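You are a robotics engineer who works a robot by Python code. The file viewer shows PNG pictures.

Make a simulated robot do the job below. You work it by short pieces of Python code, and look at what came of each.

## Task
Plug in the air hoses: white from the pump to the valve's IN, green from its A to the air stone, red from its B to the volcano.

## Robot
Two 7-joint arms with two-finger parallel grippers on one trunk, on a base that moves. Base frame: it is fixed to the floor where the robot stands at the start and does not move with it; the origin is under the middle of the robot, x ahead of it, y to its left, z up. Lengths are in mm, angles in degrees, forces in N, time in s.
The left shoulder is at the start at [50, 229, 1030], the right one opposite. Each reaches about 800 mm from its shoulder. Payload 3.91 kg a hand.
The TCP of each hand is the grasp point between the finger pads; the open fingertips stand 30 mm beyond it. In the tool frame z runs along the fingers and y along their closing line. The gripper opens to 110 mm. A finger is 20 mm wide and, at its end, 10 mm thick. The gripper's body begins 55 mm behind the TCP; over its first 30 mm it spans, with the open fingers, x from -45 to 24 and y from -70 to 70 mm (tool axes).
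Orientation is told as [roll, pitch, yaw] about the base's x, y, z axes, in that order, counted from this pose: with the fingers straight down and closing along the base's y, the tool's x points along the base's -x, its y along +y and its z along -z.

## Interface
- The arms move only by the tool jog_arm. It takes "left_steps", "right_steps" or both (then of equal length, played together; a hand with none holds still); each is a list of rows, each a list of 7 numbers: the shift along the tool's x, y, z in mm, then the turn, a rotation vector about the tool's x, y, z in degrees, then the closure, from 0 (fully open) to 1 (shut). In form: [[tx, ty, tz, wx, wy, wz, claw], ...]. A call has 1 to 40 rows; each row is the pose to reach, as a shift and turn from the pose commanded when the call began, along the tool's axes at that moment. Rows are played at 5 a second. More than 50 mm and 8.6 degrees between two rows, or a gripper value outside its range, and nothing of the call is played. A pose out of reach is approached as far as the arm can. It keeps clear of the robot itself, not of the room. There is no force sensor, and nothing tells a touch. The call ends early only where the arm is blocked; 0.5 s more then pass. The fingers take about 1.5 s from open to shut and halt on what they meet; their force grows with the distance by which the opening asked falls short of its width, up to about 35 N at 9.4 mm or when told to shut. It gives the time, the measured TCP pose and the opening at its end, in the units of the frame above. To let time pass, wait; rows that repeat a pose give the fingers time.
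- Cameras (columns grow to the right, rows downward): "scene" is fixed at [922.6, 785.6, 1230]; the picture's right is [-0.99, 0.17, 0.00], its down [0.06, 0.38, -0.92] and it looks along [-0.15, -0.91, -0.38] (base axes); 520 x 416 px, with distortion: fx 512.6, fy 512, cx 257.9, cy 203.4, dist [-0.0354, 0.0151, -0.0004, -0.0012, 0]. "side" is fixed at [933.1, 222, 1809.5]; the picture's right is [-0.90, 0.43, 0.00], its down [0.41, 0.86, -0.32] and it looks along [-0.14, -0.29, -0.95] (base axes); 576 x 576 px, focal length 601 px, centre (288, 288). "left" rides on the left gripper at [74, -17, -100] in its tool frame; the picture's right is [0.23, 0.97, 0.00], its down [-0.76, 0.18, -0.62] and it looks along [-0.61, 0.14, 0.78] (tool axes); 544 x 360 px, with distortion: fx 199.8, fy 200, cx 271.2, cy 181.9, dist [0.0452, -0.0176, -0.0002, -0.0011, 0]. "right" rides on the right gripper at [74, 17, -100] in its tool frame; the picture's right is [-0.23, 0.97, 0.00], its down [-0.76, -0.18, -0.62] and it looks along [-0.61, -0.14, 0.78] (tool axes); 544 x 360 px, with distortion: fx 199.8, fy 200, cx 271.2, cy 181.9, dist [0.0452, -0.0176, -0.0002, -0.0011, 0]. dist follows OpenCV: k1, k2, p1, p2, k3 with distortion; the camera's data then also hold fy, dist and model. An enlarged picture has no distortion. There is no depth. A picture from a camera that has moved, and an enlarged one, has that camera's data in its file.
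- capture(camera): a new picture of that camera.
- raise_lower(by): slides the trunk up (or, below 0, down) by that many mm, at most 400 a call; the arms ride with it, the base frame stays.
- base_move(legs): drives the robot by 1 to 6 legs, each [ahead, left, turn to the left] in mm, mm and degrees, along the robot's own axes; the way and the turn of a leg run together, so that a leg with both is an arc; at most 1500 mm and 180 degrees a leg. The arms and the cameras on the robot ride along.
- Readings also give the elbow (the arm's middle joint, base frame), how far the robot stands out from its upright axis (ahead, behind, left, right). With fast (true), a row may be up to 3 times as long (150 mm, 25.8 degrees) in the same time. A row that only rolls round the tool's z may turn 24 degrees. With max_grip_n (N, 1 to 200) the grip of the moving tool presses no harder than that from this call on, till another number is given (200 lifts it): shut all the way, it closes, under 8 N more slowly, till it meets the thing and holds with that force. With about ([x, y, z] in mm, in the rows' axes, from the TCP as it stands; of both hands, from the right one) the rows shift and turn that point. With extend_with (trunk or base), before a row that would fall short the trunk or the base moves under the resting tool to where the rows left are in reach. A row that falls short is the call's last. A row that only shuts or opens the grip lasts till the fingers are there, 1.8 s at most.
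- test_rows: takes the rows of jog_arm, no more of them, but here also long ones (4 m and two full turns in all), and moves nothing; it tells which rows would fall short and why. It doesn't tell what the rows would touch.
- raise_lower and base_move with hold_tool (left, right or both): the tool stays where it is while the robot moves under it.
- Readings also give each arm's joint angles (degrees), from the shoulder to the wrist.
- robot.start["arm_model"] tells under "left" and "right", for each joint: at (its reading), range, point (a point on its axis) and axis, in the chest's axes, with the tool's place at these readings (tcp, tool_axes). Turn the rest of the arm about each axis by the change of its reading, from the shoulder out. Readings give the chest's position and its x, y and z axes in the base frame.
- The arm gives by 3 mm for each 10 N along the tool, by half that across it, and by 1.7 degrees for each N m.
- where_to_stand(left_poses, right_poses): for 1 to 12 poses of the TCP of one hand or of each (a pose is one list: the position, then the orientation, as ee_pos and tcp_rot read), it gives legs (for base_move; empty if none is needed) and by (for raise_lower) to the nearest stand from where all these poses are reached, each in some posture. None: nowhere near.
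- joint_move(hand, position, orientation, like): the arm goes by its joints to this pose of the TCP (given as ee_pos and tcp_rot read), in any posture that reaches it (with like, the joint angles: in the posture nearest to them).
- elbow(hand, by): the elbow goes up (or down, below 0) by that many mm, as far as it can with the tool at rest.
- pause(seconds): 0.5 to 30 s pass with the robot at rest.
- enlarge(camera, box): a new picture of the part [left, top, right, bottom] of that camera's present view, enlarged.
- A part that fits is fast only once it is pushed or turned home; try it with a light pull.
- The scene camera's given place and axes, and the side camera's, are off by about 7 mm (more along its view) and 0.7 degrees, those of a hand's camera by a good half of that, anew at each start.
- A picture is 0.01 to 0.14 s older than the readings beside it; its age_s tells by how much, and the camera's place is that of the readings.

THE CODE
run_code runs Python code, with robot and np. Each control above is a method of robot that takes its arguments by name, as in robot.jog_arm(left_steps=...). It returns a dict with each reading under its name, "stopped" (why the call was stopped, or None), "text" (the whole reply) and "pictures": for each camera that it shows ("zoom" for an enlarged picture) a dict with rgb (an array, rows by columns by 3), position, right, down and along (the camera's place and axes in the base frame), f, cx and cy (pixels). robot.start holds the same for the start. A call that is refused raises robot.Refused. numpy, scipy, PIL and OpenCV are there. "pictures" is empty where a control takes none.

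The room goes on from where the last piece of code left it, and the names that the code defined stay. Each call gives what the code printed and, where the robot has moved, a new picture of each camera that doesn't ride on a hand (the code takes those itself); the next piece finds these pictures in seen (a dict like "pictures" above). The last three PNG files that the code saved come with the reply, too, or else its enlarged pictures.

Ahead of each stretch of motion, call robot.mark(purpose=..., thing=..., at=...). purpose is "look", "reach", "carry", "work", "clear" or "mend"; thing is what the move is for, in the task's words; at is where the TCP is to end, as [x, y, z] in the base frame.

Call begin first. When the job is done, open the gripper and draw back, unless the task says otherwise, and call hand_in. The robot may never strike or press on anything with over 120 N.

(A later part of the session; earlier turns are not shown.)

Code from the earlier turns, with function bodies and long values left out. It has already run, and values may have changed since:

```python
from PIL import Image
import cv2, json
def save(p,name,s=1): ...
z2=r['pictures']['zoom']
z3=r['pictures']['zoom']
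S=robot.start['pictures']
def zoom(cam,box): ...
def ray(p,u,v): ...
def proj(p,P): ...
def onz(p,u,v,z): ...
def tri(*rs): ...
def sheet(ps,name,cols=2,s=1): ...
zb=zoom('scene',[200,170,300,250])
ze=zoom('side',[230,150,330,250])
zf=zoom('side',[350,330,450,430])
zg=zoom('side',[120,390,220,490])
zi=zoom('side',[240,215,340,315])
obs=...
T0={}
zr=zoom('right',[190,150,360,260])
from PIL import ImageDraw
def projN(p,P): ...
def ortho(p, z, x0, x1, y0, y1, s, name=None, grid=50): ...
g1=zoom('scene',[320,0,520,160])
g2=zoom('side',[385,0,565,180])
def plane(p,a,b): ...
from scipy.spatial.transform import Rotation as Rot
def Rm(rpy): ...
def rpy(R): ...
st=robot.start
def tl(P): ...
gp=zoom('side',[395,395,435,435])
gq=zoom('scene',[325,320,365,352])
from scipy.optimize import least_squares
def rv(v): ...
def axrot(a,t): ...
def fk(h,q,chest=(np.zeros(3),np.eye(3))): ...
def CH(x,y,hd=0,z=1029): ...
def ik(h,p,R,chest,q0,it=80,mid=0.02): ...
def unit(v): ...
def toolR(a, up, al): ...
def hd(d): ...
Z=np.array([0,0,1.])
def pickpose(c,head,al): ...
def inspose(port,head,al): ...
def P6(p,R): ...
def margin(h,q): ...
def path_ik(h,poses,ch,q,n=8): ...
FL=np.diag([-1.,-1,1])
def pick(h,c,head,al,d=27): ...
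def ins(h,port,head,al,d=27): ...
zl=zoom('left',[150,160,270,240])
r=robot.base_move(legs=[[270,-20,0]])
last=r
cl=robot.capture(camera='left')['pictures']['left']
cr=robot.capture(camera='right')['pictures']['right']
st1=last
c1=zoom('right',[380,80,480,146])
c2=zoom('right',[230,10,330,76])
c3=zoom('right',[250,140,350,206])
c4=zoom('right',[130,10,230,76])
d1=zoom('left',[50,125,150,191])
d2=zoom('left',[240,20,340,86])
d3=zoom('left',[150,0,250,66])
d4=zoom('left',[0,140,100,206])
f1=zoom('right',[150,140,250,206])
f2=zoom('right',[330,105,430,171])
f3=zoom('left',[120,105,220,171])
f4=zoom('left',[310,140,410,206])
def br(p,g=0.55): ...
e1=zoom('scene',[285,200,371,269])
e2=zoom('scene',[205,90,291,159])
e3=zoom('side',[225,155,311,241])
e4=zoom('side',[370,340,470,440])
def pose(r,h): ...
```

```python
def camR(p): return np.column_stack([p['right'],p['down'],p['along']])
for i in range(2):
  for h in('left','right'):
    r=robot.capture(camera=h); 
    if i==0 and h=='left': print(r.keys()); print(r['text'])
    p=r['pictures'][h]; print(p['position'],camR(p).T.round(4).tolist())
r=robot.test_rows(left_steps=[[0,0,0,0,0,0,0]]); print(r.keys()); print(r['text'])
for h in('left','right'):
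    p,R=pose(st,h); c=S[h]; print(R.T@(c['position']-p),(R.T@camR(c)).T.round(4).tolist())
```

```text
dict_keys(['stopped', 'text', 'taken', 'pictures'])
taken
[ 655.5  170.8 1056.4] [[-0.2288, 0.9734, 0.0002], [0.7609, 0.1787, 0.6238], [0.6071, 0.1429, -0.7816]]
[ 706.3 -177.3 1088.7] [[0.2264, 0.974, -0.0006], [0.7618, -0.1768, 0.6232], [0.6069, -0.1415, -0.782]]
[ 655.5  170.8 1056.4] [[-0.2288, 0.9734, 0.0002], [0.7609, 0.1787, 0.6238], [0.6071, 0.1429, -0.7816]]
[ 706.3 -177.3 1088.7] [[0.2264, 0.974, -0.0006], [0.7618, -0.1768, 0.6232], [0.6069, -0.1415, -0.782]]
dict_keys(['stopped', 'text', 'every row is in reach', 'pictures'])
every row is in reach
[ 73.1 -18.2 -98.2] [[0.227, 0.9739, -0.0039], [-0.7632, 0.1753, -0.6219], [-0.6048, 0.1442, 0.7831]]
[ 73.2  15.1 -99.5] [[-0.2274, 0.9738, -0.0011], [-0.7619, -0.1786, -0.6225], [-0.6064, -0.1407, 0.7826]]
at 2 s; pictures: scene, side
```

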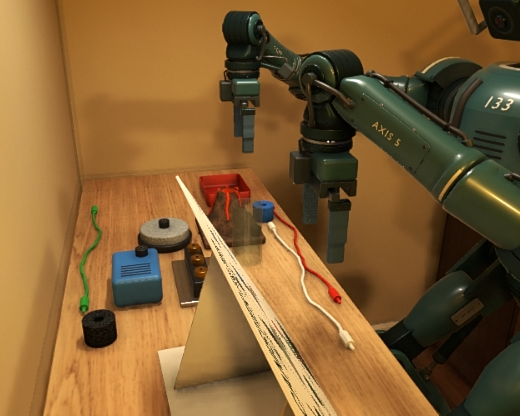

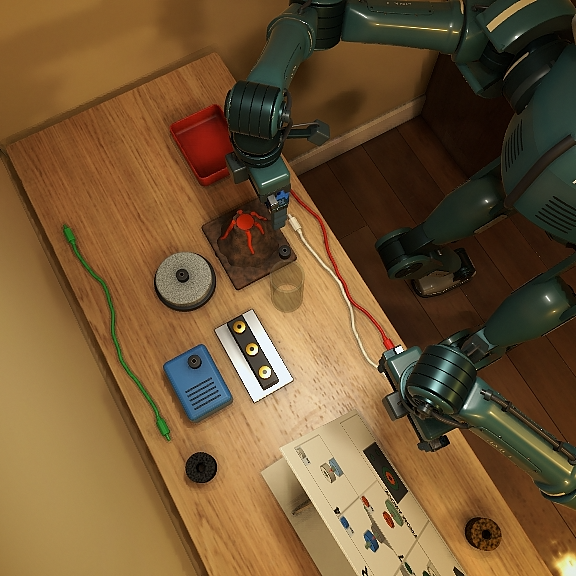

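```python
def orth(M): U,_,V=np.linalg.svd(M);return U@V
MN={'right':(np.array([73.7,17.0,-100.]),orth(np.array([[-0.2272,0.9738,0],[-0.7619,-0.1777,-0.6228],[-0.6065,-0.1415,0.7824]]).T)),
    'left':(np.array([73.7,-17.0,-100.]),orth(np.array([[0.2272,0.9738,0],[-0.7619,0.1777,-0.6228],[-0.6065,0.1415,0.7824]]).T))}
FX={c:(np.array(S[c]['position'],float),orth(camR(S[c]))) for c in('scene','side')}
STOP={}
def addstop(name,r,pics=None):
    for h in('left','right'):
        p,R=pose(r,h)
        c=pics[h] if pics else robot.capture(camera=h)['pictures'][h]
        R2=orth(camR(c))@MN[h][1].T; R=orth(R+R2); p2=c['position']-R@MN[h][0]
        STOP[(name,h)]=((p+p2)/2,R,r[h+'_width'])
addstop('s0',st,S); addstop('s1',st1)
OBS=[]
def nrm(p,u,v):
    fy=p.get('fy',p['f'])
    if 'dist' in p and p['dist'] is not None:
        K=np.array([[p['f'],0,p['cx']],[0,fy,p['cy']],[0,0,1.]])
        return cv2.undistortPoints(np.array([[[u,v]]],float),K,np.array(p['dist'],float))[0,0]
    return np.array([(u-p['cx'])/p['f'],(v-p['cy'])/fy])
def ob(cam,stop,p,pt,u,v,s=1.,sig=1.0):
    # pt: world name, or ('T',hand,name,sx,sy)
    OBS.append(dict(cam=cam,stop=stop,pt=pt,xy=nrm(p,u/s,v/s),sig=sig/p['f']))
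for k,o in obs.items():
    if k in('crater','blackring','bluering'): continue
    sg=2.5 if 'tip' in k else 0.8
    ob('scene','s0',o[0][0],k,*o[0][1:],sig=sg); ob('side','s0',o[1][0],k,*o[1][1:],sig=sg)
ob('side','s0',gp,'wtipL',559,679,1.5,2); ob('scene','s0',gq,'wtipL',549,577,1.5,2)
ob('side','s0',ze,'rtipR',243,59,1,2)
ob('right','s0',zr,'volc',771,398,2); ob('right','s0',zr,'wtipR',522,285,2,2); ob('right','s0',zr,'rtipR',162,302,2,2)
ob('left','s0',zl,'wtipL',693,310,1.5,1.5); ob('left','s0',zl,'rtipL',293,189,1.5,1.5)
ob('right','s1',c1,'v3',495,352,1.3); ob('right','s1',f2,'v2',1304-707,242,1.3); ob('right','s1',c2,'volc',1225-707,382,1.3)
ob('right','s1',c2,'wtipR',772-707,203,1.3,2); ob('right','s1',c3,'stone',358,794-465,1.3); ob('right','s1',c4,'rtipR',830-707,712-465,1.3,2.5)
ob('left','s1',d1,'v1',248.5,328.5,1.3); ob('left','s1',d2,'wtipL',1192-707,261,1.3,1.5); ob('left','s1',d3,'rtipL',429,504-465,1.3,2); ob('left','s1',d4,'stone',738-707,756-465,1.3)
for h,p,sx,sy,u,v in(('right',f1,1,-1,355,106),('right',f1,-1,-1,431,253),('right',f2,1,1,218,114),('right',f2,-1,1,211,297),('left',f3,1,-1,486,90),('left',f3,-1,-1,488,273),('left',f4,1,1,261,91),('left',f4,-1,1,181,235)):
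    ob(h,'s1',p,('T',h,'pad',sx,sy),u,v,1.3,1.5)
ob('scene','s1',e1,('T','left','pad',-1,-1),160,204,1.4,1.5); ob('scene','s1',e1,('T','left','pad',1,-1),271,198,1.4,1.5)
ob('scene','s1',e2,('T','right','pad',-1,-1),981-728,397,1.4,1.5)
ob('scene','s0',g1,('T','right','pad',-1,-1),208,702,2,1.5); ob('scene','s0',g1,('T','right','pad',1,-1),250,701,2,1.5)
ob('scene','s1',e1,('T','left','scr',-1,1),442,63,1.4); ob('scene','s1',e1,('T','left','scr',1,1),518,59,1.4)
ob('scene','s1',e2,('T','right','scr',-1,1),1074-728,190,1.4); ob('scene','s1',e2,('T','right','scr',1,1),1123.5-728,188.5,1.4)
ob('side','s1',e3,('T','right','scr',-1,1),439,464,1.25); ob('side','s1',e3,('T','right','scr',1,1),498,440,1.25)
ob('scene','s0',g1,('T','right','scr',-1,1),358,577,2); ob('scene','s0',g1,('T','right','scr',1,1),385,576,2)
ob('side','s0',g2,('T','right','scr',-1,1),339,768,1.6,1.5); ob('side','s0',g2,('T','right','scr',1,1),369,755,1.6,1.5)
TP0={'pad':([10,0,30],[1,3,0.05]),'scr':([8,15,-42],[5,10,10])}
W={k:T0.get(k,np.array([697,-350,761.])) for k in set(o['pt'] for o in OBS if isinstance(o['pt'],str))}
CAL={}
def camw(cam,stop,C=None,ST=None):
    C=C or CAL['cam'];ST=ST or CAL['stop']
    if cam in FX: return C[cam]
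    p,R=ST[(stop,cam)][:2] if (stop,cam) in ST else STOP[(stop,cam)][:2]
    return p+R@C[cam][0],R@C[cam][1]
def BA(verbose=True):
    wk=sorted(set(o['pt'] for o in OBS if isinstance(o['pt'],str)));tk=sorted(TP0)
    sk=sorted(set([(o['stop'],o['cam']) for o in OBS if o['cam'] in MN]+[(o['stop'],o['pt'][1]) for o in OBS if not isinstance(o['pt'],str)]))
    ck=['scene','side','left','right']
    def unp(x):
        i=0;C={};ST={};TPp={};Wp={}
        for c in ck:
            p,R=(FX if c in FX else MN)[c];C[c]=(p+x[i:i+3],R@rv(np.radians(x[i+3:i+6])));i+=6
        for s in sk:
            p,R,w=STOP[s];ST[s]=(p+x[i:i+3],R@rv(np.radians(x[i+3:i+6])),w);i+=6
        for t in tk: TPp[t]=np.array(TP0[t][0])+x[i:i+3];i+=3
        for k in wk: Wp[k]=W[k]+x[i:i+3];i+=3
        return C,ST,TPp,Wp
    sg=np.r_[[5,5,8,.5,.5,.5]*2,[3,3,4,.35,.35,.35]*2,[.4,.4,.4,.08,.08,.08]*len(sk),np.concatenate([TP0[t][1] for t in tk]),[100]*(3*len(wk))]
    def ores(x):
        C,ST,TPp,Wp=unp(x);out=[]
        for o in OBS:
            cp,cR=camw(o['cam'],o['stop'],C,ST)
            if isinstance(o['pt'],str): P=Wp[o['pt']]
            else:
                _,h,n,sx,sy=o['pt'];p,R,w=ST[(o['stop'],h)];t=TPp[n]
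                P=p+R@(np.array([sx*t[0],sy*(t[1]+w/2),t[2]]) if sx else t)
            c=cR.T@(P-cp);out.append((c[:2]/c[2]-o['xy'])/o['sig'])
        return np.array(out)
    s=least_squares(lambda x:np.r_[ores(x).ravel(),x/sg],np.zeros(len(sg)),x_scale=np.minimum(sg,5))
    C,ST,TPp,Wp=unp(s.x);CAL.update(cam=C,stop=ST,tp=TPp);W.update(Wp)
    cov=np.linalg.inv(s.jac.T@s.jac);sd=np.sqrt(np.diag(cov))
    e=ores(s.x)
    if verbose:
        print('cost',round(2*s.cost,1),'n',e.size)
        for i,c in enumerate(ck): print(c,s.x[6*i:6*i+3].round(1),s.x[6*i+3:6*i+6].round(2).tolist(),sd[6*i:6*i+3])
        print({k:v.round(1).tolist() for k,v in TPp.items()})
        n0=len(sg)-3*len(wk)
        for i,k in enumerate(wk): print(k,Wp[k],sd[n0+3*i:n0+3*i+3])
    for o,ee in zip(OBS,e):
        if np.abs(ee).max()>2.2: print('res',o['cam'],o['stop'],o['pt'],ee)
BA()
```

```text
cost 28.8 n 122
scene [2.  7.1 8.3] [0.11, 0.38, -0.24] [1.2 1.2 1.6]
side [-1.3 -2.5 -1.7] [0.03, 0.08, -0.16] [1.9 2.3 1.5]
left [-3.2  1.8  0.5] [-0.04, 0.08, -0.28] [0.5 0.4 0.5]
right [-1.7 -4.7  3.3] [-0.07, -0.32, -0.13] [0.4 0.5 0.5]
{'pad': [9.7, 0.9, 30.0], 'scr': [5.5, 15.6, -48.9]}
gtipL [1077.7   66.   765.7] [0.9 1.1 1.4]
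pump [985.3 -26.4 827.4] [0.6 0.8 0.8]
rtipL [663.2 106.8 764.8] [0.6 0.6 0.9]
rtipR [ 697.4 -346.9  765.7] [0.7 1.3 2. ]
stone [ 947.1 -184.3  807.2] [0.6 0.7 0.8]
v1 [893.7 -52.9 810.9] [0.5 0.6 0.7]
v2 [890.   -7.9 811.3] [0.5 0.6 0.6]
v3 [886.4  37.1 811.2] [0.5 0.6 0.7]
volc [ 760.4 -153.2  792.9] [0.5 0.5 0.6]
wtipL [683.1 225.9 765.7] [0.6 0.5 0.7]
wtipR [ 717.6 -227.7  766. ] [0.6 0.7 1.2]
res scene s0 stone [ 11.2 -18.7]
res side s0 stone [ 7.3 -5.3]
res scene s0 pump [ 12.4 -18.7]
res side s0 pump [ 6.1 -6.5]
res scene s0 v1 [ 13.1 -19.1]
res side s0 v1 [ 12.5 -12.7]
res scene s0 v2 [ 12.8 -18.8]
res side s0 v2 [ 12.1 -14.1]
res scene s0 v3 [ 13.9 -19.3]
res side s0 v3 [ 13.  -13.7]
res scene s0 volc [ 12.5 -19.8]
res side s0 volc [ 9.7 -7.4]
res scene s0 wtipL [ 7.5 -5.2]
res side s0 wtipL [ 7.1 -4.4]
res scene s0 rtipL [ 6.  -4.8]
res side s0 rtipL [ 5.7 -4.3]
res scene s0 gtipL [ 4.4 -4.8]
res side s0 gtipL [ 3.2 -3.5]
res scene s0 wtipR [ 4.5 -5.6]
res side s0 wtipR [ 4.9 -4.5]
res side s0 wtipL [ 19.4 -16.8]
res scene s0 wtipL [ 21.9 -16. ]
res right s0 volc [2.5 3.3]
res left s0 wtipL [-0.  -3.1]
res left s0 rtipL [-3.7 -1.9]
res right s1 v3 [13.3 -4.5]
res right s1 v2 [11.  -3.4]
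res right s1 volc [  5.9 -15. ]
res right s1 wtipR [ -2.2 -10.2]
res right s1 stone [5.7 3.6]
res left s1 v1 [-19.9   1.1]
res left s1 wtipL [  2.9 -17.8]
res left s1 rtipL [ -4.9 -17.7]
res left s1 stone [-25.9   5.3]
at 2 s; pictures: none, as the robot has not moved
```

```python
import inspect
def resid():
    out=[]
    for o in OBS:
        cp,cR=camw(o['cam'],o['stop'])
        if isinstance(o['pt'],str): P=W[o['pt']]
        else:
            _,h,n,sx,sy=o['pt'];p,R,w=CAL['stop'][(o['stop'],h)];t=CAL['tp'][n]
            P=p+R@(np.array([sx*t[0],sy*(t[1]+w/2),t[2]]) if sx else t)
        c=cR.T@(P-cp);e=(c[:2]/c[2]-o['xy'])/o['sig']
        if np.abs(e).max()>2: print('res',o['cam'],o['stop'],o['pt'],e)
import io,contextlib
def fit():
    b=io.StringIO()
    with contextlib.redirect_stdout(b): BA()
    print('\n'.join(l for l in b.getvalue().split('\n') if not l.startswith('res')));resid()
resid()
def fix(p,cam,stop=None):
    cp,cR=camw(cam,stop);q=dict(p);q.update(position=cp,right=cR[:,0],down=cR[:,1],along=cR[:,2]);return q
def plugmodel(tip,a,up):
    a=unit(a);up=unit(up-(up@a)*a);s=np.cross(a,up);L=[]
    r=7/np.cos(np.pi/8);ang=np.pi/8+np.arange(8)*np.pi/4
    ring=lambda d,r,an:[tip-a*d+r*(np.cos(t)*up+np.sin(t)*s) for t in an]
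    A=ring(12,r,ang);B=ring(38,r,ang)
    for i in range(8): L+=[(A[i],A[(i+1)%8]),(B[i],B[(i+1)%8]),(A[i],B[i])]
    an=np.arange(12)*np.pi/6
    for d,r_ in((0,2),(3,3.1),(46,3.6)):
        C=ring(d,r_,an);L+=[(C[i],C[(i+1)%12]) for i in range(12)]
    return L
def draw(p,L,s=1.5,col=(0,255,255),g=1):
    im=Image.fromarray(br(p,g)['rgb']);im=im.resize((int(im.width*s),int(im.height*s)),Image.LANCZOS);D=ImageDraw.Draw(im)
    for a,b in L:
        A=(proj(p,a)+.0)*s;B=(proj(p,b)+.0)*s;D.line([tuple(A),tuple(B)],fill=col)
    return {'rgb':np.array(im)}
HD={}
for k,cam,stop,p,u,v in(('wL','left','s1',d2,(931-707)/1.3,213/1.3),('wL','side','s0',gp,239/1.5,167/1.5),('wR','right','s1',c2,(1011-707)/1.3,112/1.3),('wR','side','s0',ze,404,482),('rR','right','s1',c4,(1043-707)/1.3,(622-465)/1.3),('rR','side','s0',ze,306,164),('rL','side','s0',zf,772-576,36),('gL','side','s0',zg,217,728-576)):
    tip=W[k[0]+'tip'+k[1]];B=onz(fix(p,cam,stop),u,v,765.6);d=tip-B;print(k,cam,np.linalg.norm(d).round(1),np.degrees(np.arctan2(d[1],d[0])).round(1))
sheet([draw(fix(d2,'left','s1'),plugmodel(W['wtipL'],hd(89),Z),1.3),draw(fix(c2,'right','s1'),plugmodel(W['wtipR'],hd(-90),Z),1.3),draw(fix(gq,'scene'),plugmodel(W['wtipL'],hd(89),Z),1.1),draw(fix(gp,'side'),plugmodel(W['wtipL'],hd(89),Z),.8)],'a.png')
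print('tube top',tri(ray(fix(zi,'side'),408/1.5,528/1.5),ray(fix(zb,'scene'),765-520,174)),'bottom',onz(fix(zi,'side'),408/1.5,714/1.5,758.5))
for k in('crater','blackring','bluering'): print(k,tri(ray(fix(obs[k][0][0],'scene'),*obs[k][0][1:]),ray(fix(obs[k][1][0],'side'),*obs[k][1][1:])))
print('easel',tri(ray(fix(z2,'side'),57,208),ray(fix(z3,'scene'),264,34)),onz(fix(cl,'left','s1'),481/2,226/2,760),onz(fix(cl,'left','s1'),1025/2,277/2,760))
print('tube r',np.linalg.norm(onz(fix(zi,'side'),257/1.5,528/1.5,876)-onz(fix(zi,'side'),559/1.5,528/1.5,876))/2)
```

```text
wL left 46.0 94.4
wL side 45.7 94.5
wR right 45.7 -86.4
wR side 45.8 -87.2
rR right 45.6 -85.9
rR side 45.7 -87.0
rL side 46.3 93.0
gL side 45.7 94.4
a.png 707 465
tube top (array([790.2, -79.8, 876.6]), [0.1, 0.1]) bottom [790.1 -79.9 758.5]
crater (array([ 810.5, -207.4,  856.8]), [0.1, 0.1])
blackring (array([1044.3,  130.8,  793.8]), [0.1, 0.1])
bluering (array([ 724.4, -267.2,  793.3]), [0.0, 0.0])
easel (array([ 919.2,  172.2, 1023.8]), [0.0, 0.0]) [772.2 153.1 760. ] [714.6 576.5 760. ]
tube r 28.741375021486455
at 2 s; pictures: a.png
```

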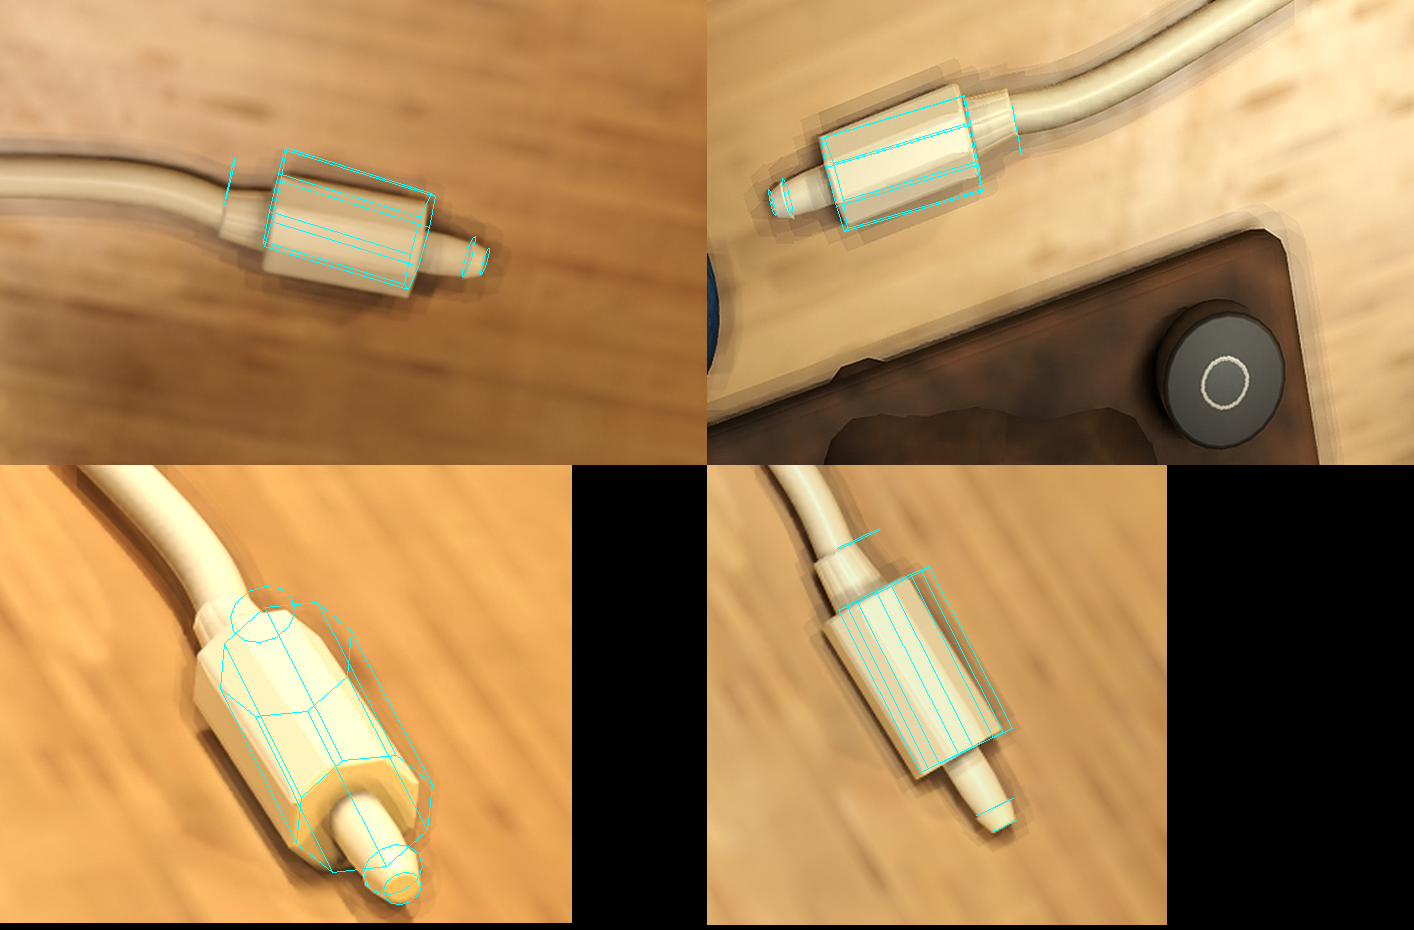

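```python
from scipy.spatial.transform import Slerp
ZT=758.6
def sbox(P,c,hs,yaw=4.2,R=None):
    R=axrot([0,0,1],np.radians(yaw)) if R is None else R
    q=np.abs((P-np.array(c))@R)-np.array(hs);return np.linalg.norm(np.maximum(q,0),axis=1)+np.minimum(q.max(1),0)
def scyl(P,x,y,r,top,r0=None):
    rr=r if r0 is None else r+(r0-r)*np.clip((top-P[:,2])/(top-ZT),0,1)
    q=np.stack([np.hypot(P[:,0]-x,P[:,1]-y)-rr,P[:,2]-top],1);return np.linalg.norm(np.maximum(q,0),axis=1)+np.minimum(q.max(1),0)
_e0=np.array([770,151,ZT]);_ey=unit([-57.6,423.4,0]);_ex=np.cross(_ey,Z);_et=np.array([919.2,172.2,1023.8])-_e0;_et-=(_et@_ey)*_ey
_eR=np.column_stack([unit(_et),_ey,np.cross(unit(_et),_ey)])
OB={'table':lambda P:sbox(P,[884,0,ZT-20],[240,640,20]),
'wall':lambda P:(1184-0.0725*(P[:,1]+637)-P[:,0]),
'wallR':lambda P:(P[:,1]-(-637-0.0725*(1184-P[:,0]))),
'tube':lambda P:scyl(P,790.2,-79.8,28.8,876.6),
'volcano':lambda P:np.minimum(np.minimum(scyl(P,810.5,-207.4,24,861,62),sbox(P,[811,-203,ZT],[65,72,16])),scyl(P,760.4,-153.2,10.5,793)),
'stone':lambda P:np.minimum(scyl(P,947,-184.3,56,794),scyl(P,947,-184.3,10.5,807.2)),
'pump':lambda P:np.minimum(sbox(P,[994,4,ZT],[41,57,56]),scyl(P,985.3,-26.4,10.5,827.4)),
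'valve':lambda P:np.minimum.reduce([sbox(P,[890,-8,ZT],[41,75,6]),sbox(P,[890,-8,ZT],[16,66,40])]+[scyl(P,*W[k][:2],10.5,811.2) for k in('v1','v2','v3')]),
'blue':lambda P:scyl(P,724.4,-267.2,23.5,793.3),'black':lambda P:scyl(P,1044.3,130.8,25,793.8),
'tray':lambda P:sbox(P,[797,-425,ZT],[58,78,36]),
'easel':lambda P:np.minimum(sbox(P,_e0+_et/2+_ey*215,[np.linalg.norm(_et)/2,217,4],R=_eR),sbox(P,[850,380,ZT],[100,215,3],7.7)),
}
def bx(x,y,z,n=6):
    g=np.stack(np.meshgrid(*[np.linspace(a,b,max(2,int(abs(b-a)/n)+1)) for a,b in(x,y,z)],indexing='ij'),-1)
    m=np.ones(g.shape[:3],bool);m[1:-1,1:-1,1:-1]=False;return g[m]
_sp=np.array([unit(v) for v in np.random.default_rng(1).normal(size=(120,3))])
_cy=lambda r,z0,z1:np.array([[r*np.cos(t),r*np.sin(t),z] for t in np.arange(24)*np.pi/12 for z in np.linspace(z0,z1,5)])
_body={h:np.vstack([bx((-24,24),(-53,53),(-100,-55)),bx((-45,-24),(-18,18),(-98,-66)),_cy(37,-150,-100),_sp*48+[0,0,-190],_sp*20+[79,s*17,-104],bx((35,75),(s*17-4,s*17+4),(-120,-105))]) for h,s in(('left',-1),('right',1))}
def gpts(h,w):
    f=np.vstack([bx((-10,10),(w/2,w/2+10),(8,30),4),bx((-12,12),(w/2,w/2+16),(-55,8))]);return np.vstack([f,f*[1,-1,1]]),_body[h]
def clear(h,p,R,w=30):
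    f,b=gpts(h,w);out={}
    for nm,pt in(('f',f),('b',b)):
        P=p+pt@R.T
        for k,fn in OB.items(): out[nm+':'+k]=fn(P).min()
    return out
def interp(p0,R0_,wps,step=30,ang=6.5,ease=True,n=None):
    pass
def smooth_path(keys,n,ease=True):
    # keys: list of (t,p,R,w); pchip in position, chained rotation; returns n samples
    from scipy.interpolate import PchipInterpolator
    from scipy.spatial.transform import RotationSpline
    t=np.array([k[0] for k in keys],float);s=np.linspace(0,1,n+1)[1:]
    if ease: s=0.35*s+0.65*(3*s**2-2*s**3)
    tt=t[0]+s*(t[-1]-t[0])
    P=PchipInterpolator(t,np.array([k[1] for k in keys]))(tt)
    Q=Rot.from_matrix([k[2] for k in keys]).as_quat()
    for i in range(1,len(Q)):
        if Q[i]@Q[i-1]<0: Q[i]*=-1
    Rs=Rot.from_quat(PchipInterpolator(t,Q)(tt)).as_matrix()
    w=np.interp(tt,t,[k[3] for k in keys])
    return [(P[i],Rs[i],w[i]) for i in range(n)]
CMD={h:(STOP[('s1',h)][0].copy(),STOP[('s1',h)][1].copy(),110.) for h in('left','right')}
def rows(h,path):
    p0,R0_,_=CMD[h]
    return [[float(x) for x in np.r_[R0_.T@(p-p0),np.degrees(Rot.from_matrix(R0_.T@R).as_rotvec()),np.clip(1-w/110,0,1)]] for p,R,w in path]
def maxstep(h,path):
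    ps=[CMD[h]]+path
    return max(np.linalg.norm(a[0]-b[0]) for a,b in zip(ps,ps[1:])),max(np.degrees(Rot.from_matrix(a[1].T@b[1]).magnitude()) for a,b in zip(ps,ps[1:]))
def check(paths,test=True,thr=25):
    for h,path in paths.items():
        m={}
        for i,(p,R,w) in enumerate(path):
            for k,v in clear(h,p,R,max(w,14)).items():
                if v<m.get(k,(1e9,))[0]: m[k]=(round(float(v),1),i)
        print(h,len(path),'step',np.round(maxstep(h,path),1),{k:v for k,v in m.items() if v[0]<thr})
    if len(paths)==2:
        from scipy.spatial import cKDTree
        d=[cKDTree(a[0]+np.vstack(gpts('left',max(a[2],14)))@a[1].T).query(b[0]+np.vstack(gpts('right',max(b[2],14)))@b[1].T)[0].min() for a,b in zip(paths['left'],paths['right'])]
        print('hands gap',round(min(d)),int(np.argmin(d)))
    if test: print(robot.test_rows(**{h+'_steps':rows(h,p) for h,p in paths.items()})['text'])
def go(paths,**kw):
    global last
    r=robot.jog_arm(**{h+'_steps':rows(h,p) for h,p in paths.items()},**kw);last=r
    for h,p in paths.items(): CMD[h]=p[-1]
    print('t',r['clock'],'stopped',r['stopped'],'chest',r['chest position'])
    for h in('left','right'):
        p,R=pose(r,h);print(h,p,'err',p-CMD[h][0],np.degrees(Rot.from_matrix(R@CMD[h][1].T).as_rotvec()),'w',r[h+'_width'],'q',np.round(r[h+'_joint angles']),'el',np.round(r[h+'_elbow']))
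    return r
def plugc(k,head): return W[k[0]+'tip'+k[1]]*[1,1,0]+[0,0,ZT+7]-hd(head)*25
D0=29.0
GW={'left':pick('left',plugc('wL',94.4),94.4,60,D0),'right':pick('right',plugc('wR',-86.5),-86.5,60,D0)}
for h in GW: print(h,GW[h][0],{k:round(v,1) for k,v in clear(h,*GW[h],28).items() if v<30})
A1={}
for h in GW:
    p,R=GW[h]; pre=p+Z*40
    mid=(CMD[h][0]+pre)/2+Z*25+np.array([-12,0,0])
    Rmid=CMD[h][1]@rv(0.7*Rot.from_matrix(CMD[h][1].T@R).as_rotvec())
    A1[h]=smooth_path([(0,*CMD[h]),(0.55,mid,Rmid,45),(1,pre,R,28)],22)
check(A1)
```

```text
left [686.1 186.5 790.7] {'f:table': np.float64(1.1)}
right [ 715.1 -188.3  790.7] {'f:table': np.float64(1.1), 'f:volcano': np.float64(3.2), 'b:tube': np.float64(14.7), 'b:volcano': np.float64(23.8)}
left 22 step [10.6  6.5] {}
right 22 step [12.6  6.5] {'b:tube': (20.8, 21)}
hands gap 91 21
every row is in reach
at 2 s; pictures: scene, side
```

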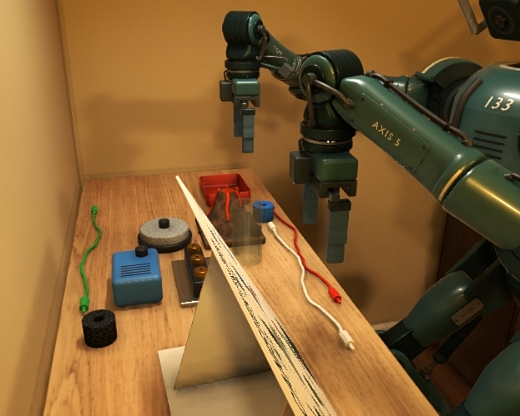

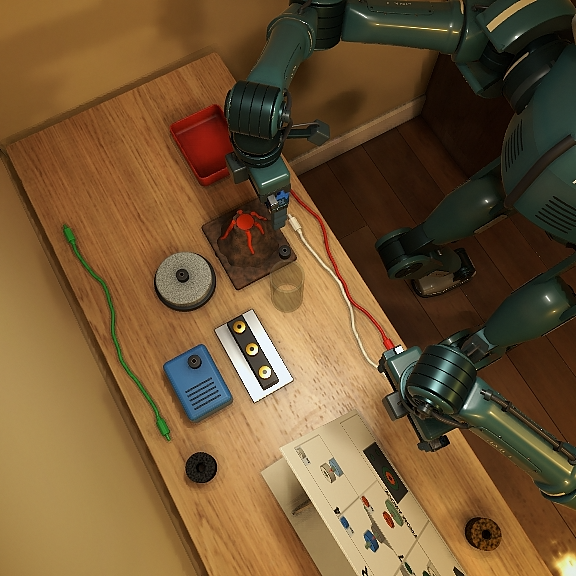

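```python
def held(h,c,head,pitch,al=60,d=D0):
    a=hd(head)*np.cos(np.radians(pitch))-Z*np.sin(np.radians(pitch));up=hd(head)*np.sin(np.radians(pitch))+Z*np.cos(np.radians(pitch))
    R=toolR(a,up,al);R=R@FL if h=='left' else R
    return np.array(c,float)-R[:,2]*d,R
KW={'left':[GW['left'],held('left',[690,170,860],96,20),held('left',[740,130,965],115,65),held('left',[850,95,975],150,90),held('left',W['v3']+Z*13,160,90)],
    'right':[GW['right'],held('right',[712,-195,860],-86.5,20),held('right',[765,-175,965],-95,65),held('right',[925,-150,975],-115,90),held('right',W['pump']+Z*13,-125,90)]}
print(robot.test_rows(**{h+'_steps':rows(h,[(p,R,14) for p,R in KW[h]]) for h in KW})['text'])
for h in KW: print(h,{k:round(float(v),1) for k,v in clear(h,*KW[h][-1],14).items() if v<40})
robot.mark(purpose='reach',thing='white hose plugs',at=[float(x) for x in GW['right'][0]])
r=go(A1); addstop('s2',r)
def zat(cam,P,half,stop=None):
    base=S[cam]
    if cam in MN:
        c=dict(base);cp,cR=camw(cam,stop);c.update(position=cp,right=cR[:,0],down=cR[:,1],along=cR[:,2])
    else: c=fix(base,cam)
    u,v=proj(c,P);H,Wd=base['rgb'].shape[:2];hv=half*H/Wd
    u=np.clip(u,half,Wd-half);v=np.clip(v,hv,H-hv)
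    return zoom(cam,np.round([u-half,v-hv,u+half,v+hv]))
def padlines(p,R,w):
    L=[]
    for s in(1,-1):
        y=s*(w/2+0.9);C=[p+R@np.array(q) for q in([9.7,y,5],[9.7,y,30],[-9.7,y,30],[-9.7,y,5])];L+=list(zip(C,C[1:]))
    return L
ims=[];Z2={}
for h,k,ps in(('left','wL',94.4),('right','wR',-86.5)):
    p,R,w=STOP[('s2',h)];L=plugmodel(W[k[0]+'tip'+k[1]],hd(ps),Z)+padlines(p,R,w)
    for cam in(h,'scene'):
        z_=zat(cam,plugc(k,ps)+Z*20,60 if cam==h else 45,'s2');Z2[h,cam]=z_;ims.append(draw(fix(z_,cam,'s2'),L,1.3,g=.75))
sheet(ims,'a.png')
```

```text
every row is in reach
left {'f:valve': 3.8, 'b:easel': 35.1}
right {'f:pump': 3.8}
t 7.1 stopped None chest [270.1, -20.7, 1030.0]
left [685.7 187.8 831.8] err [-0.4  1.3  1.1] [-0.1  0.3  0.1] w 27.5 q [ 106.   31. -116.  108.   92.  -99.  -13.] el [ 585.  355. 1097.]
right [ 713.8 -188.2  830.9] err [-1.3  0.1  0.2] [-0.2 -0.2  0. ] w 28.4 q [ 103.   24. -112.  101.  -92.  100.  -20.] el [ 605. -358. 1090.]
a.png 707 542
at 7 s; pictures: scene, side, a.png
```

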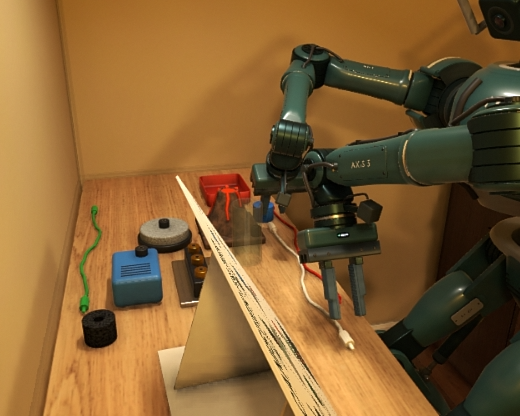

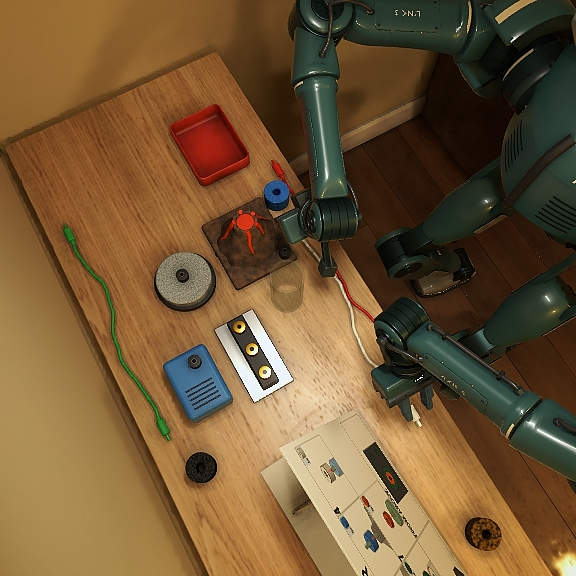

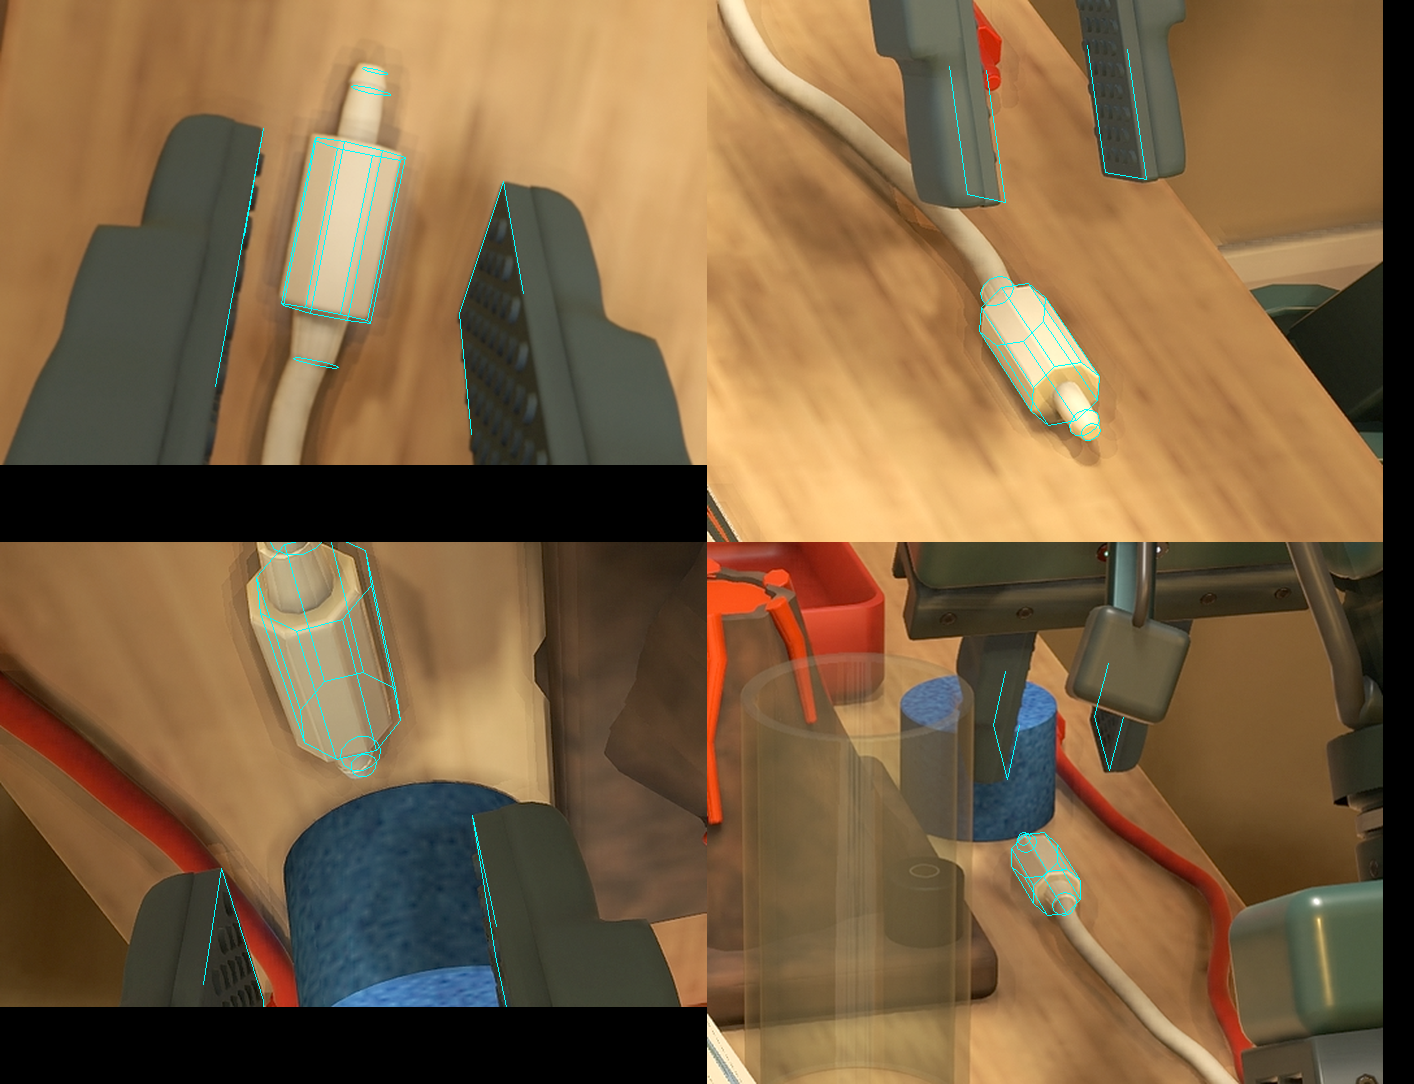

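```python
def sync(stop,k=0.7):
    for h in('left','right'):
        p,R,w=STOP[(stop,h)];print('sync',h,p-CMD[h][0])
        CMD[h]=(CMD[h][0]+k*(p-CMD[h][0]),CMD[h][1]@rv(k*Rot.from_matrix(CMD[h][1].T@R).as_rotvec()),CMD[h][2])
sync('s2')
GW['right']=(GW['right'][0]+[-0.6,0,0],GW['right'][1])
B={h:smooth_path([(0,*CMD[h]),(1,*GW[h],28)],6)+[(*GW[h],28),(*GW[h],0)] for h in GW}
r=go(B); addstop('s3',r)
def look(stop,Ls,cams,name='a.png',half=50,s=1.3):
    ims=[];out={}
    for h,(P,L) in Ls.items():
        for cam in cams[h]:
            z_=zat(cam,P,half if cam in MN else 44,stop);out[h,cam]=z_
            ims.append(draw(fix(z_,cam,stop),L,s*(544/z_['rgb'].shape[1]),g=.75))
    sheet(ims,name);return out
Ls={}
for h,k,ps in(('left','wL',94.4),('right','wR',-86.5)):
    p,R,w=STOP[('s3',h)];Ls[h]=(plugc(k,ps),plugmodel(W[k[0]+'tip'+k[1]],hd(ps),Z)+padlines(p,R,w))
Z3=look('s3',Ls,{'left':['left','scene'],'right':['right','scene']})
```

```text
sync left [-0.1  0.3  0.8]
sync right [-1.3 -0.4  0.6]
t 9.4 stopped None chest [270.1, -20.7, 1029.9]
left [684.8 186.8 791.5] err [-1.3  0.3  0.8] [-0.1 -0.3 -0.3] w 12.6 q [ 101.   30. -118.  107.   87.  -96.  -12.] el [ 593.  350. 1075.]
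right [ 717.3 -187.2  791.4] err [2.8 1.1 0.7] [ 0.3 -0.1  0. ] w 12.6 q [  98.   23. -114.   99.  -95.   96.  -19.] el [ 610. -358. 1066.]
a.png 707 567
at 9 s; pictures: scene, side, a.png
```

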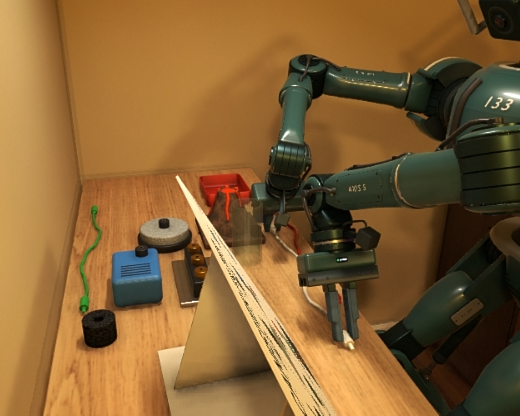

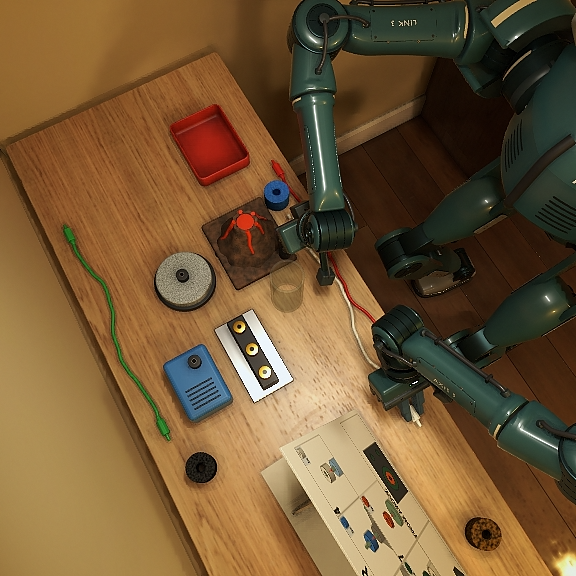

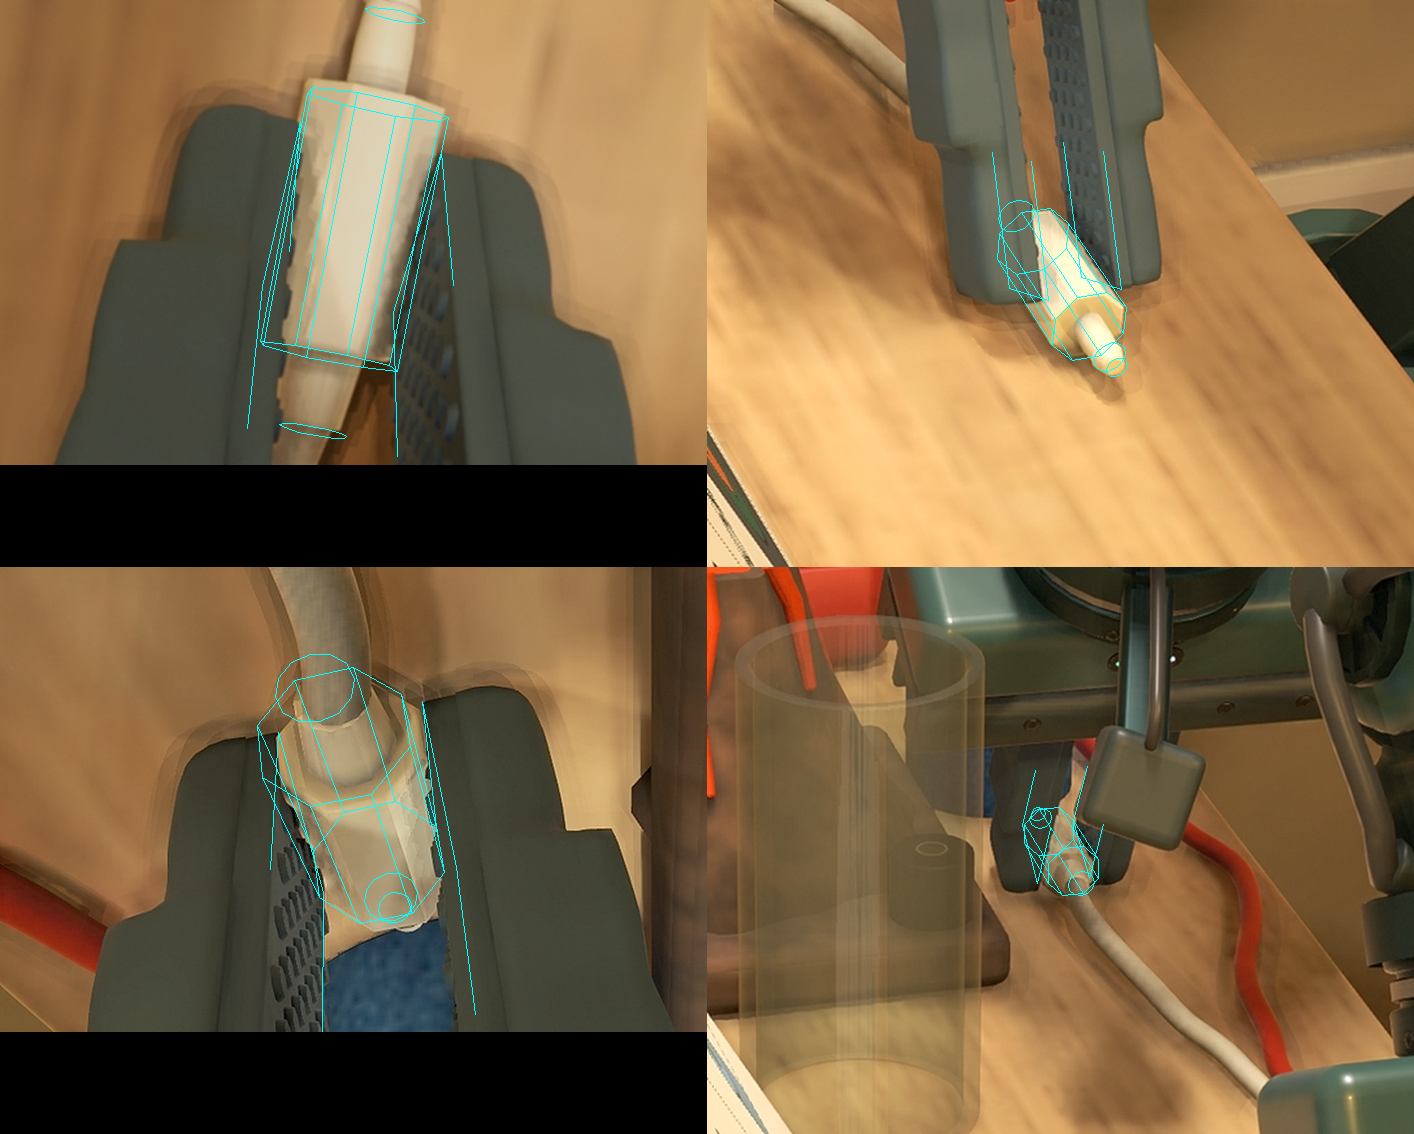

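```python
C1={}
k1={'left':held('left',[686,194,800],94.4,3),'right':held('right',[713,-202,800],-86.5,3)}
k2={'left':held('left',[688,165,885],100,30),'right':held('right',[708,-192,885],-86.5,30)}
k3={'left':held('left',[740,130,975],122,75),'right':held('right',[760,-180,975],-97,75)}
for h in k1: C1[h]=smooth_path([(0,*CMD[h]),(0.18,*k1[h],0),(0.55,*k2[h],0),(1,*k3[h],0)],20)
check(C1)
robot.mark(purpose='carry',thing='white hose',at=[float(x) for x in k3['right'][0]])
r=go(C1); addstop('s4',r)
```

```text
left 20 step [16.5  6.4] {'f:table': (5.2, 0)}
right 20 step [16.3  5.9] {'f:table': (5.2, 0), 'f:volcano': (10.3, 0), 'b:tube': (15.4, 0)}
hands gap 91 0
every row is in reach
t 14.5 stopped None chest [269.7, -20.4, 1028.1]
left [727.8 146.8 995.6] err [-1.3 -0.6  0.1] [ 0.4 -0.2 -0.1] w 12.5 q [108.  65. -91. 116. 108. -55.  -7.] el [ 461.  479. 1074.]
right [ 755.8 -199.4  996.2] err [-1.7  1.   0.7] [ 0.2 -0.1  0. ] w 12.6 q [ 99.  57. -84.  95. -52.  71. -46.] el [ 502. -501. 1060.]
at 15 s; pictures: scene, side
```

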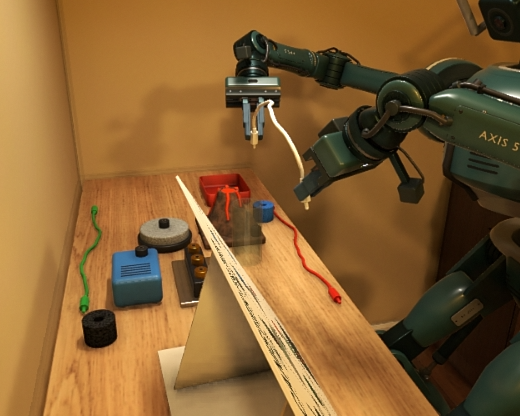

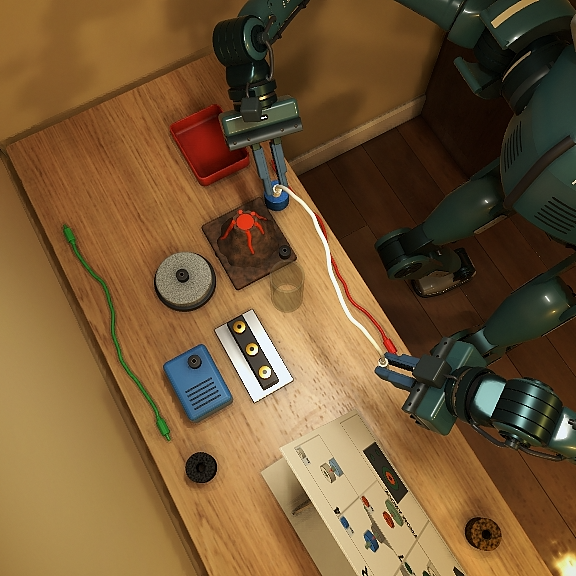

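```python
def nomgrip(h,al=60,d=D0):
    p,R=held(h,[0,0,0],0,0,al,d);return [R.T@(np.array([25.,0,0])-p),R.T@np.array([1.,0,0]),R.T@Z]
GR={h:nomgrip(h) for h in('left','right')}
def tp(stop,h): return CAL['stop'].get((stop,h),STOP[(stop,h)])
def gripL(stop,h,pads=True):
    p,R,w=tp(stop,h);t,a,u=GR[h];return p+R@(t-a*18),plugmodel(p+R@t,R@a,R@u)+(padlines(p,R,w) if pads else [])
Z4=look('s4',{h:gripL('s4',h) for h in GR},{h:[h,'scene'] for h in GR})
save(zoom('scene',[200,70,380,214]),'b.png',1.6)
```

```text
a.png 707 567
at 15 s; pictures: a.png, b.png
```

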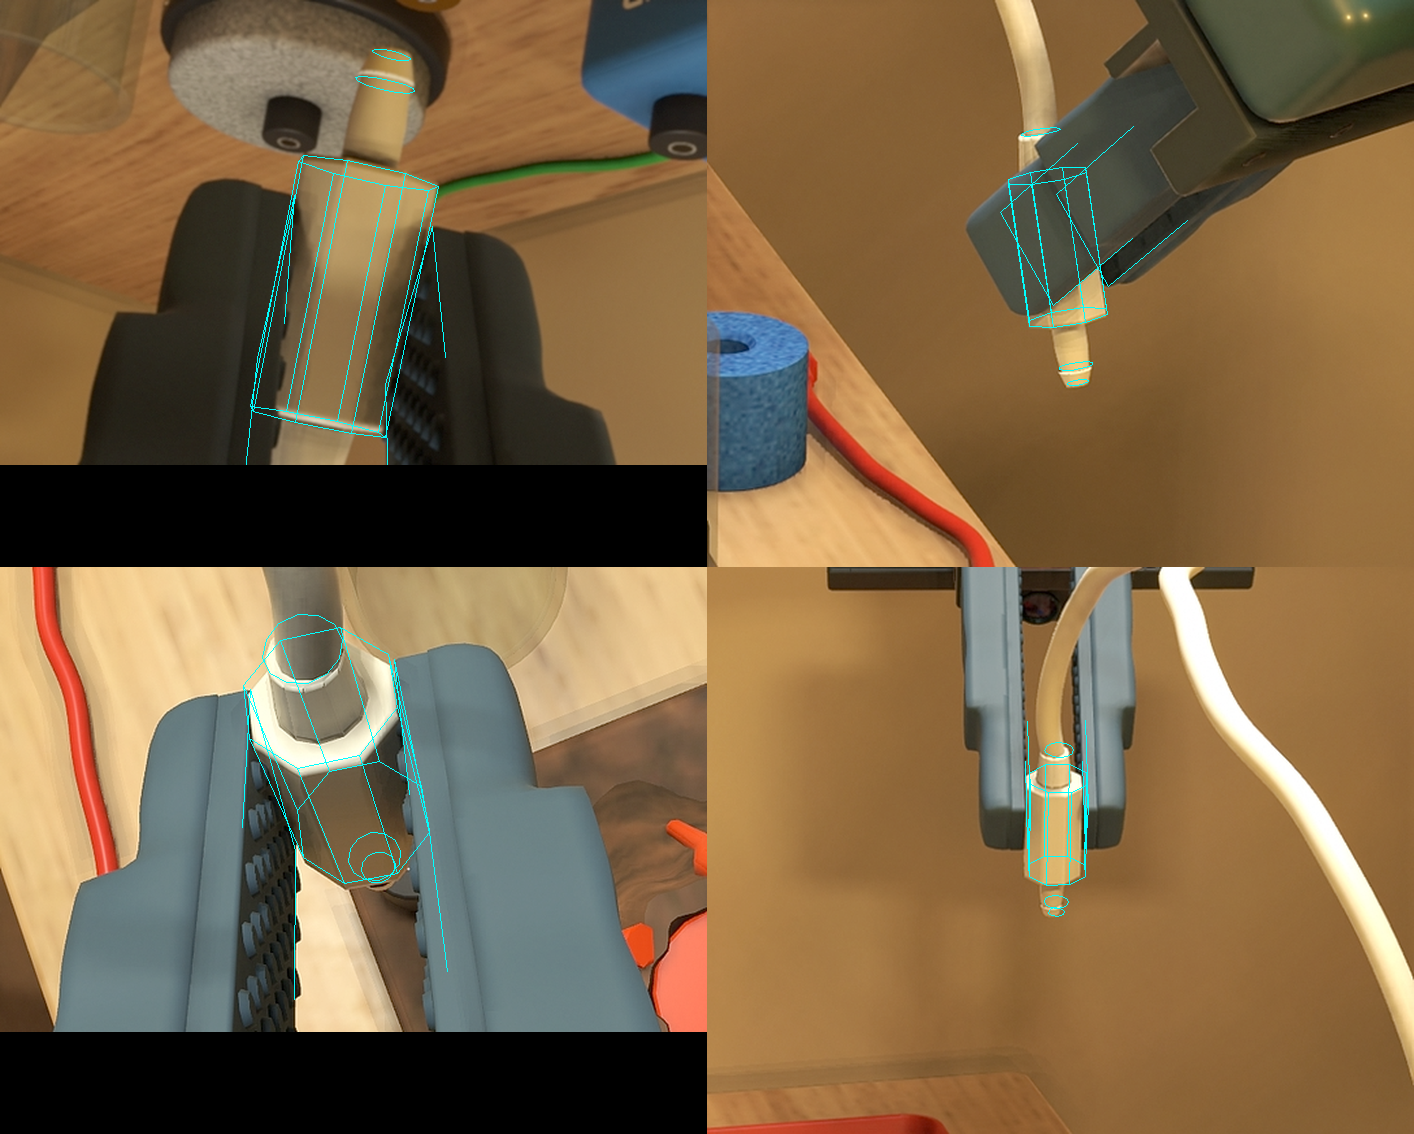

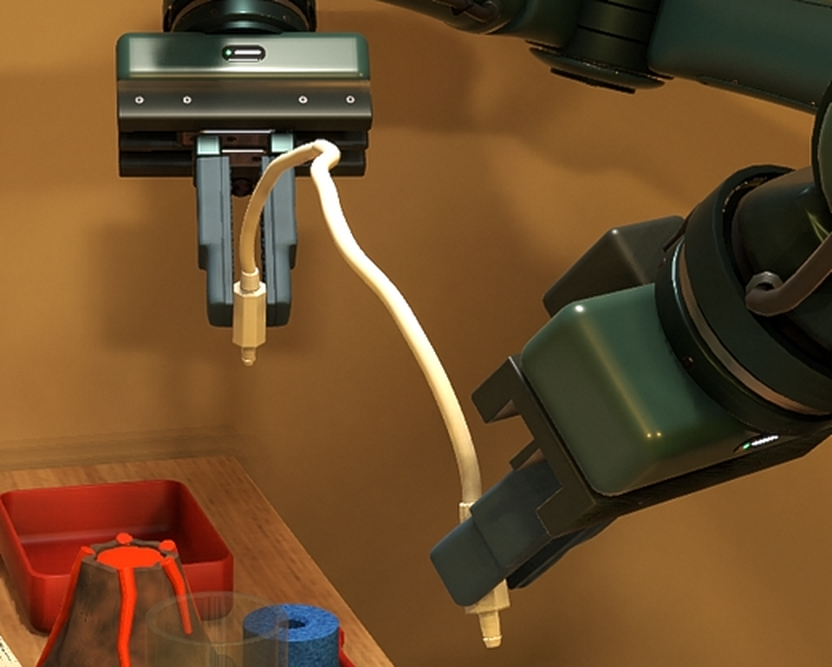

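```python
def look2(stop,items,name='a.png',s=1.3,g=.75):
    ims=[];out=[]
    for cam,P,half in items:
        z_=zat(cam,P,half,stop);out.append(z_);z_['s']=s*(544/z_['rgb'].shape[1]);z_['cam']=cam;z_['stop']=stop
        ims.append(draw(z_,[],z_['s'],g=g))
    sheet(ims,name);return out
Y4=look2('s4',[('left',gripL('s4','left')[0],55),('right',gripL('s4','right')[0],45),('scene',gripL('s4','left')[0],25),('scene',gripL('s4','right')[0],25)])
Y4b=look2('s4',[('side',gripL('s4','left')[0],25),('side',gripL('s4','right')[0],25)],'b.png')
```

```text
a.png 707 567
b.png 707 707
at 15 s; pictures: a.png, b.png
```

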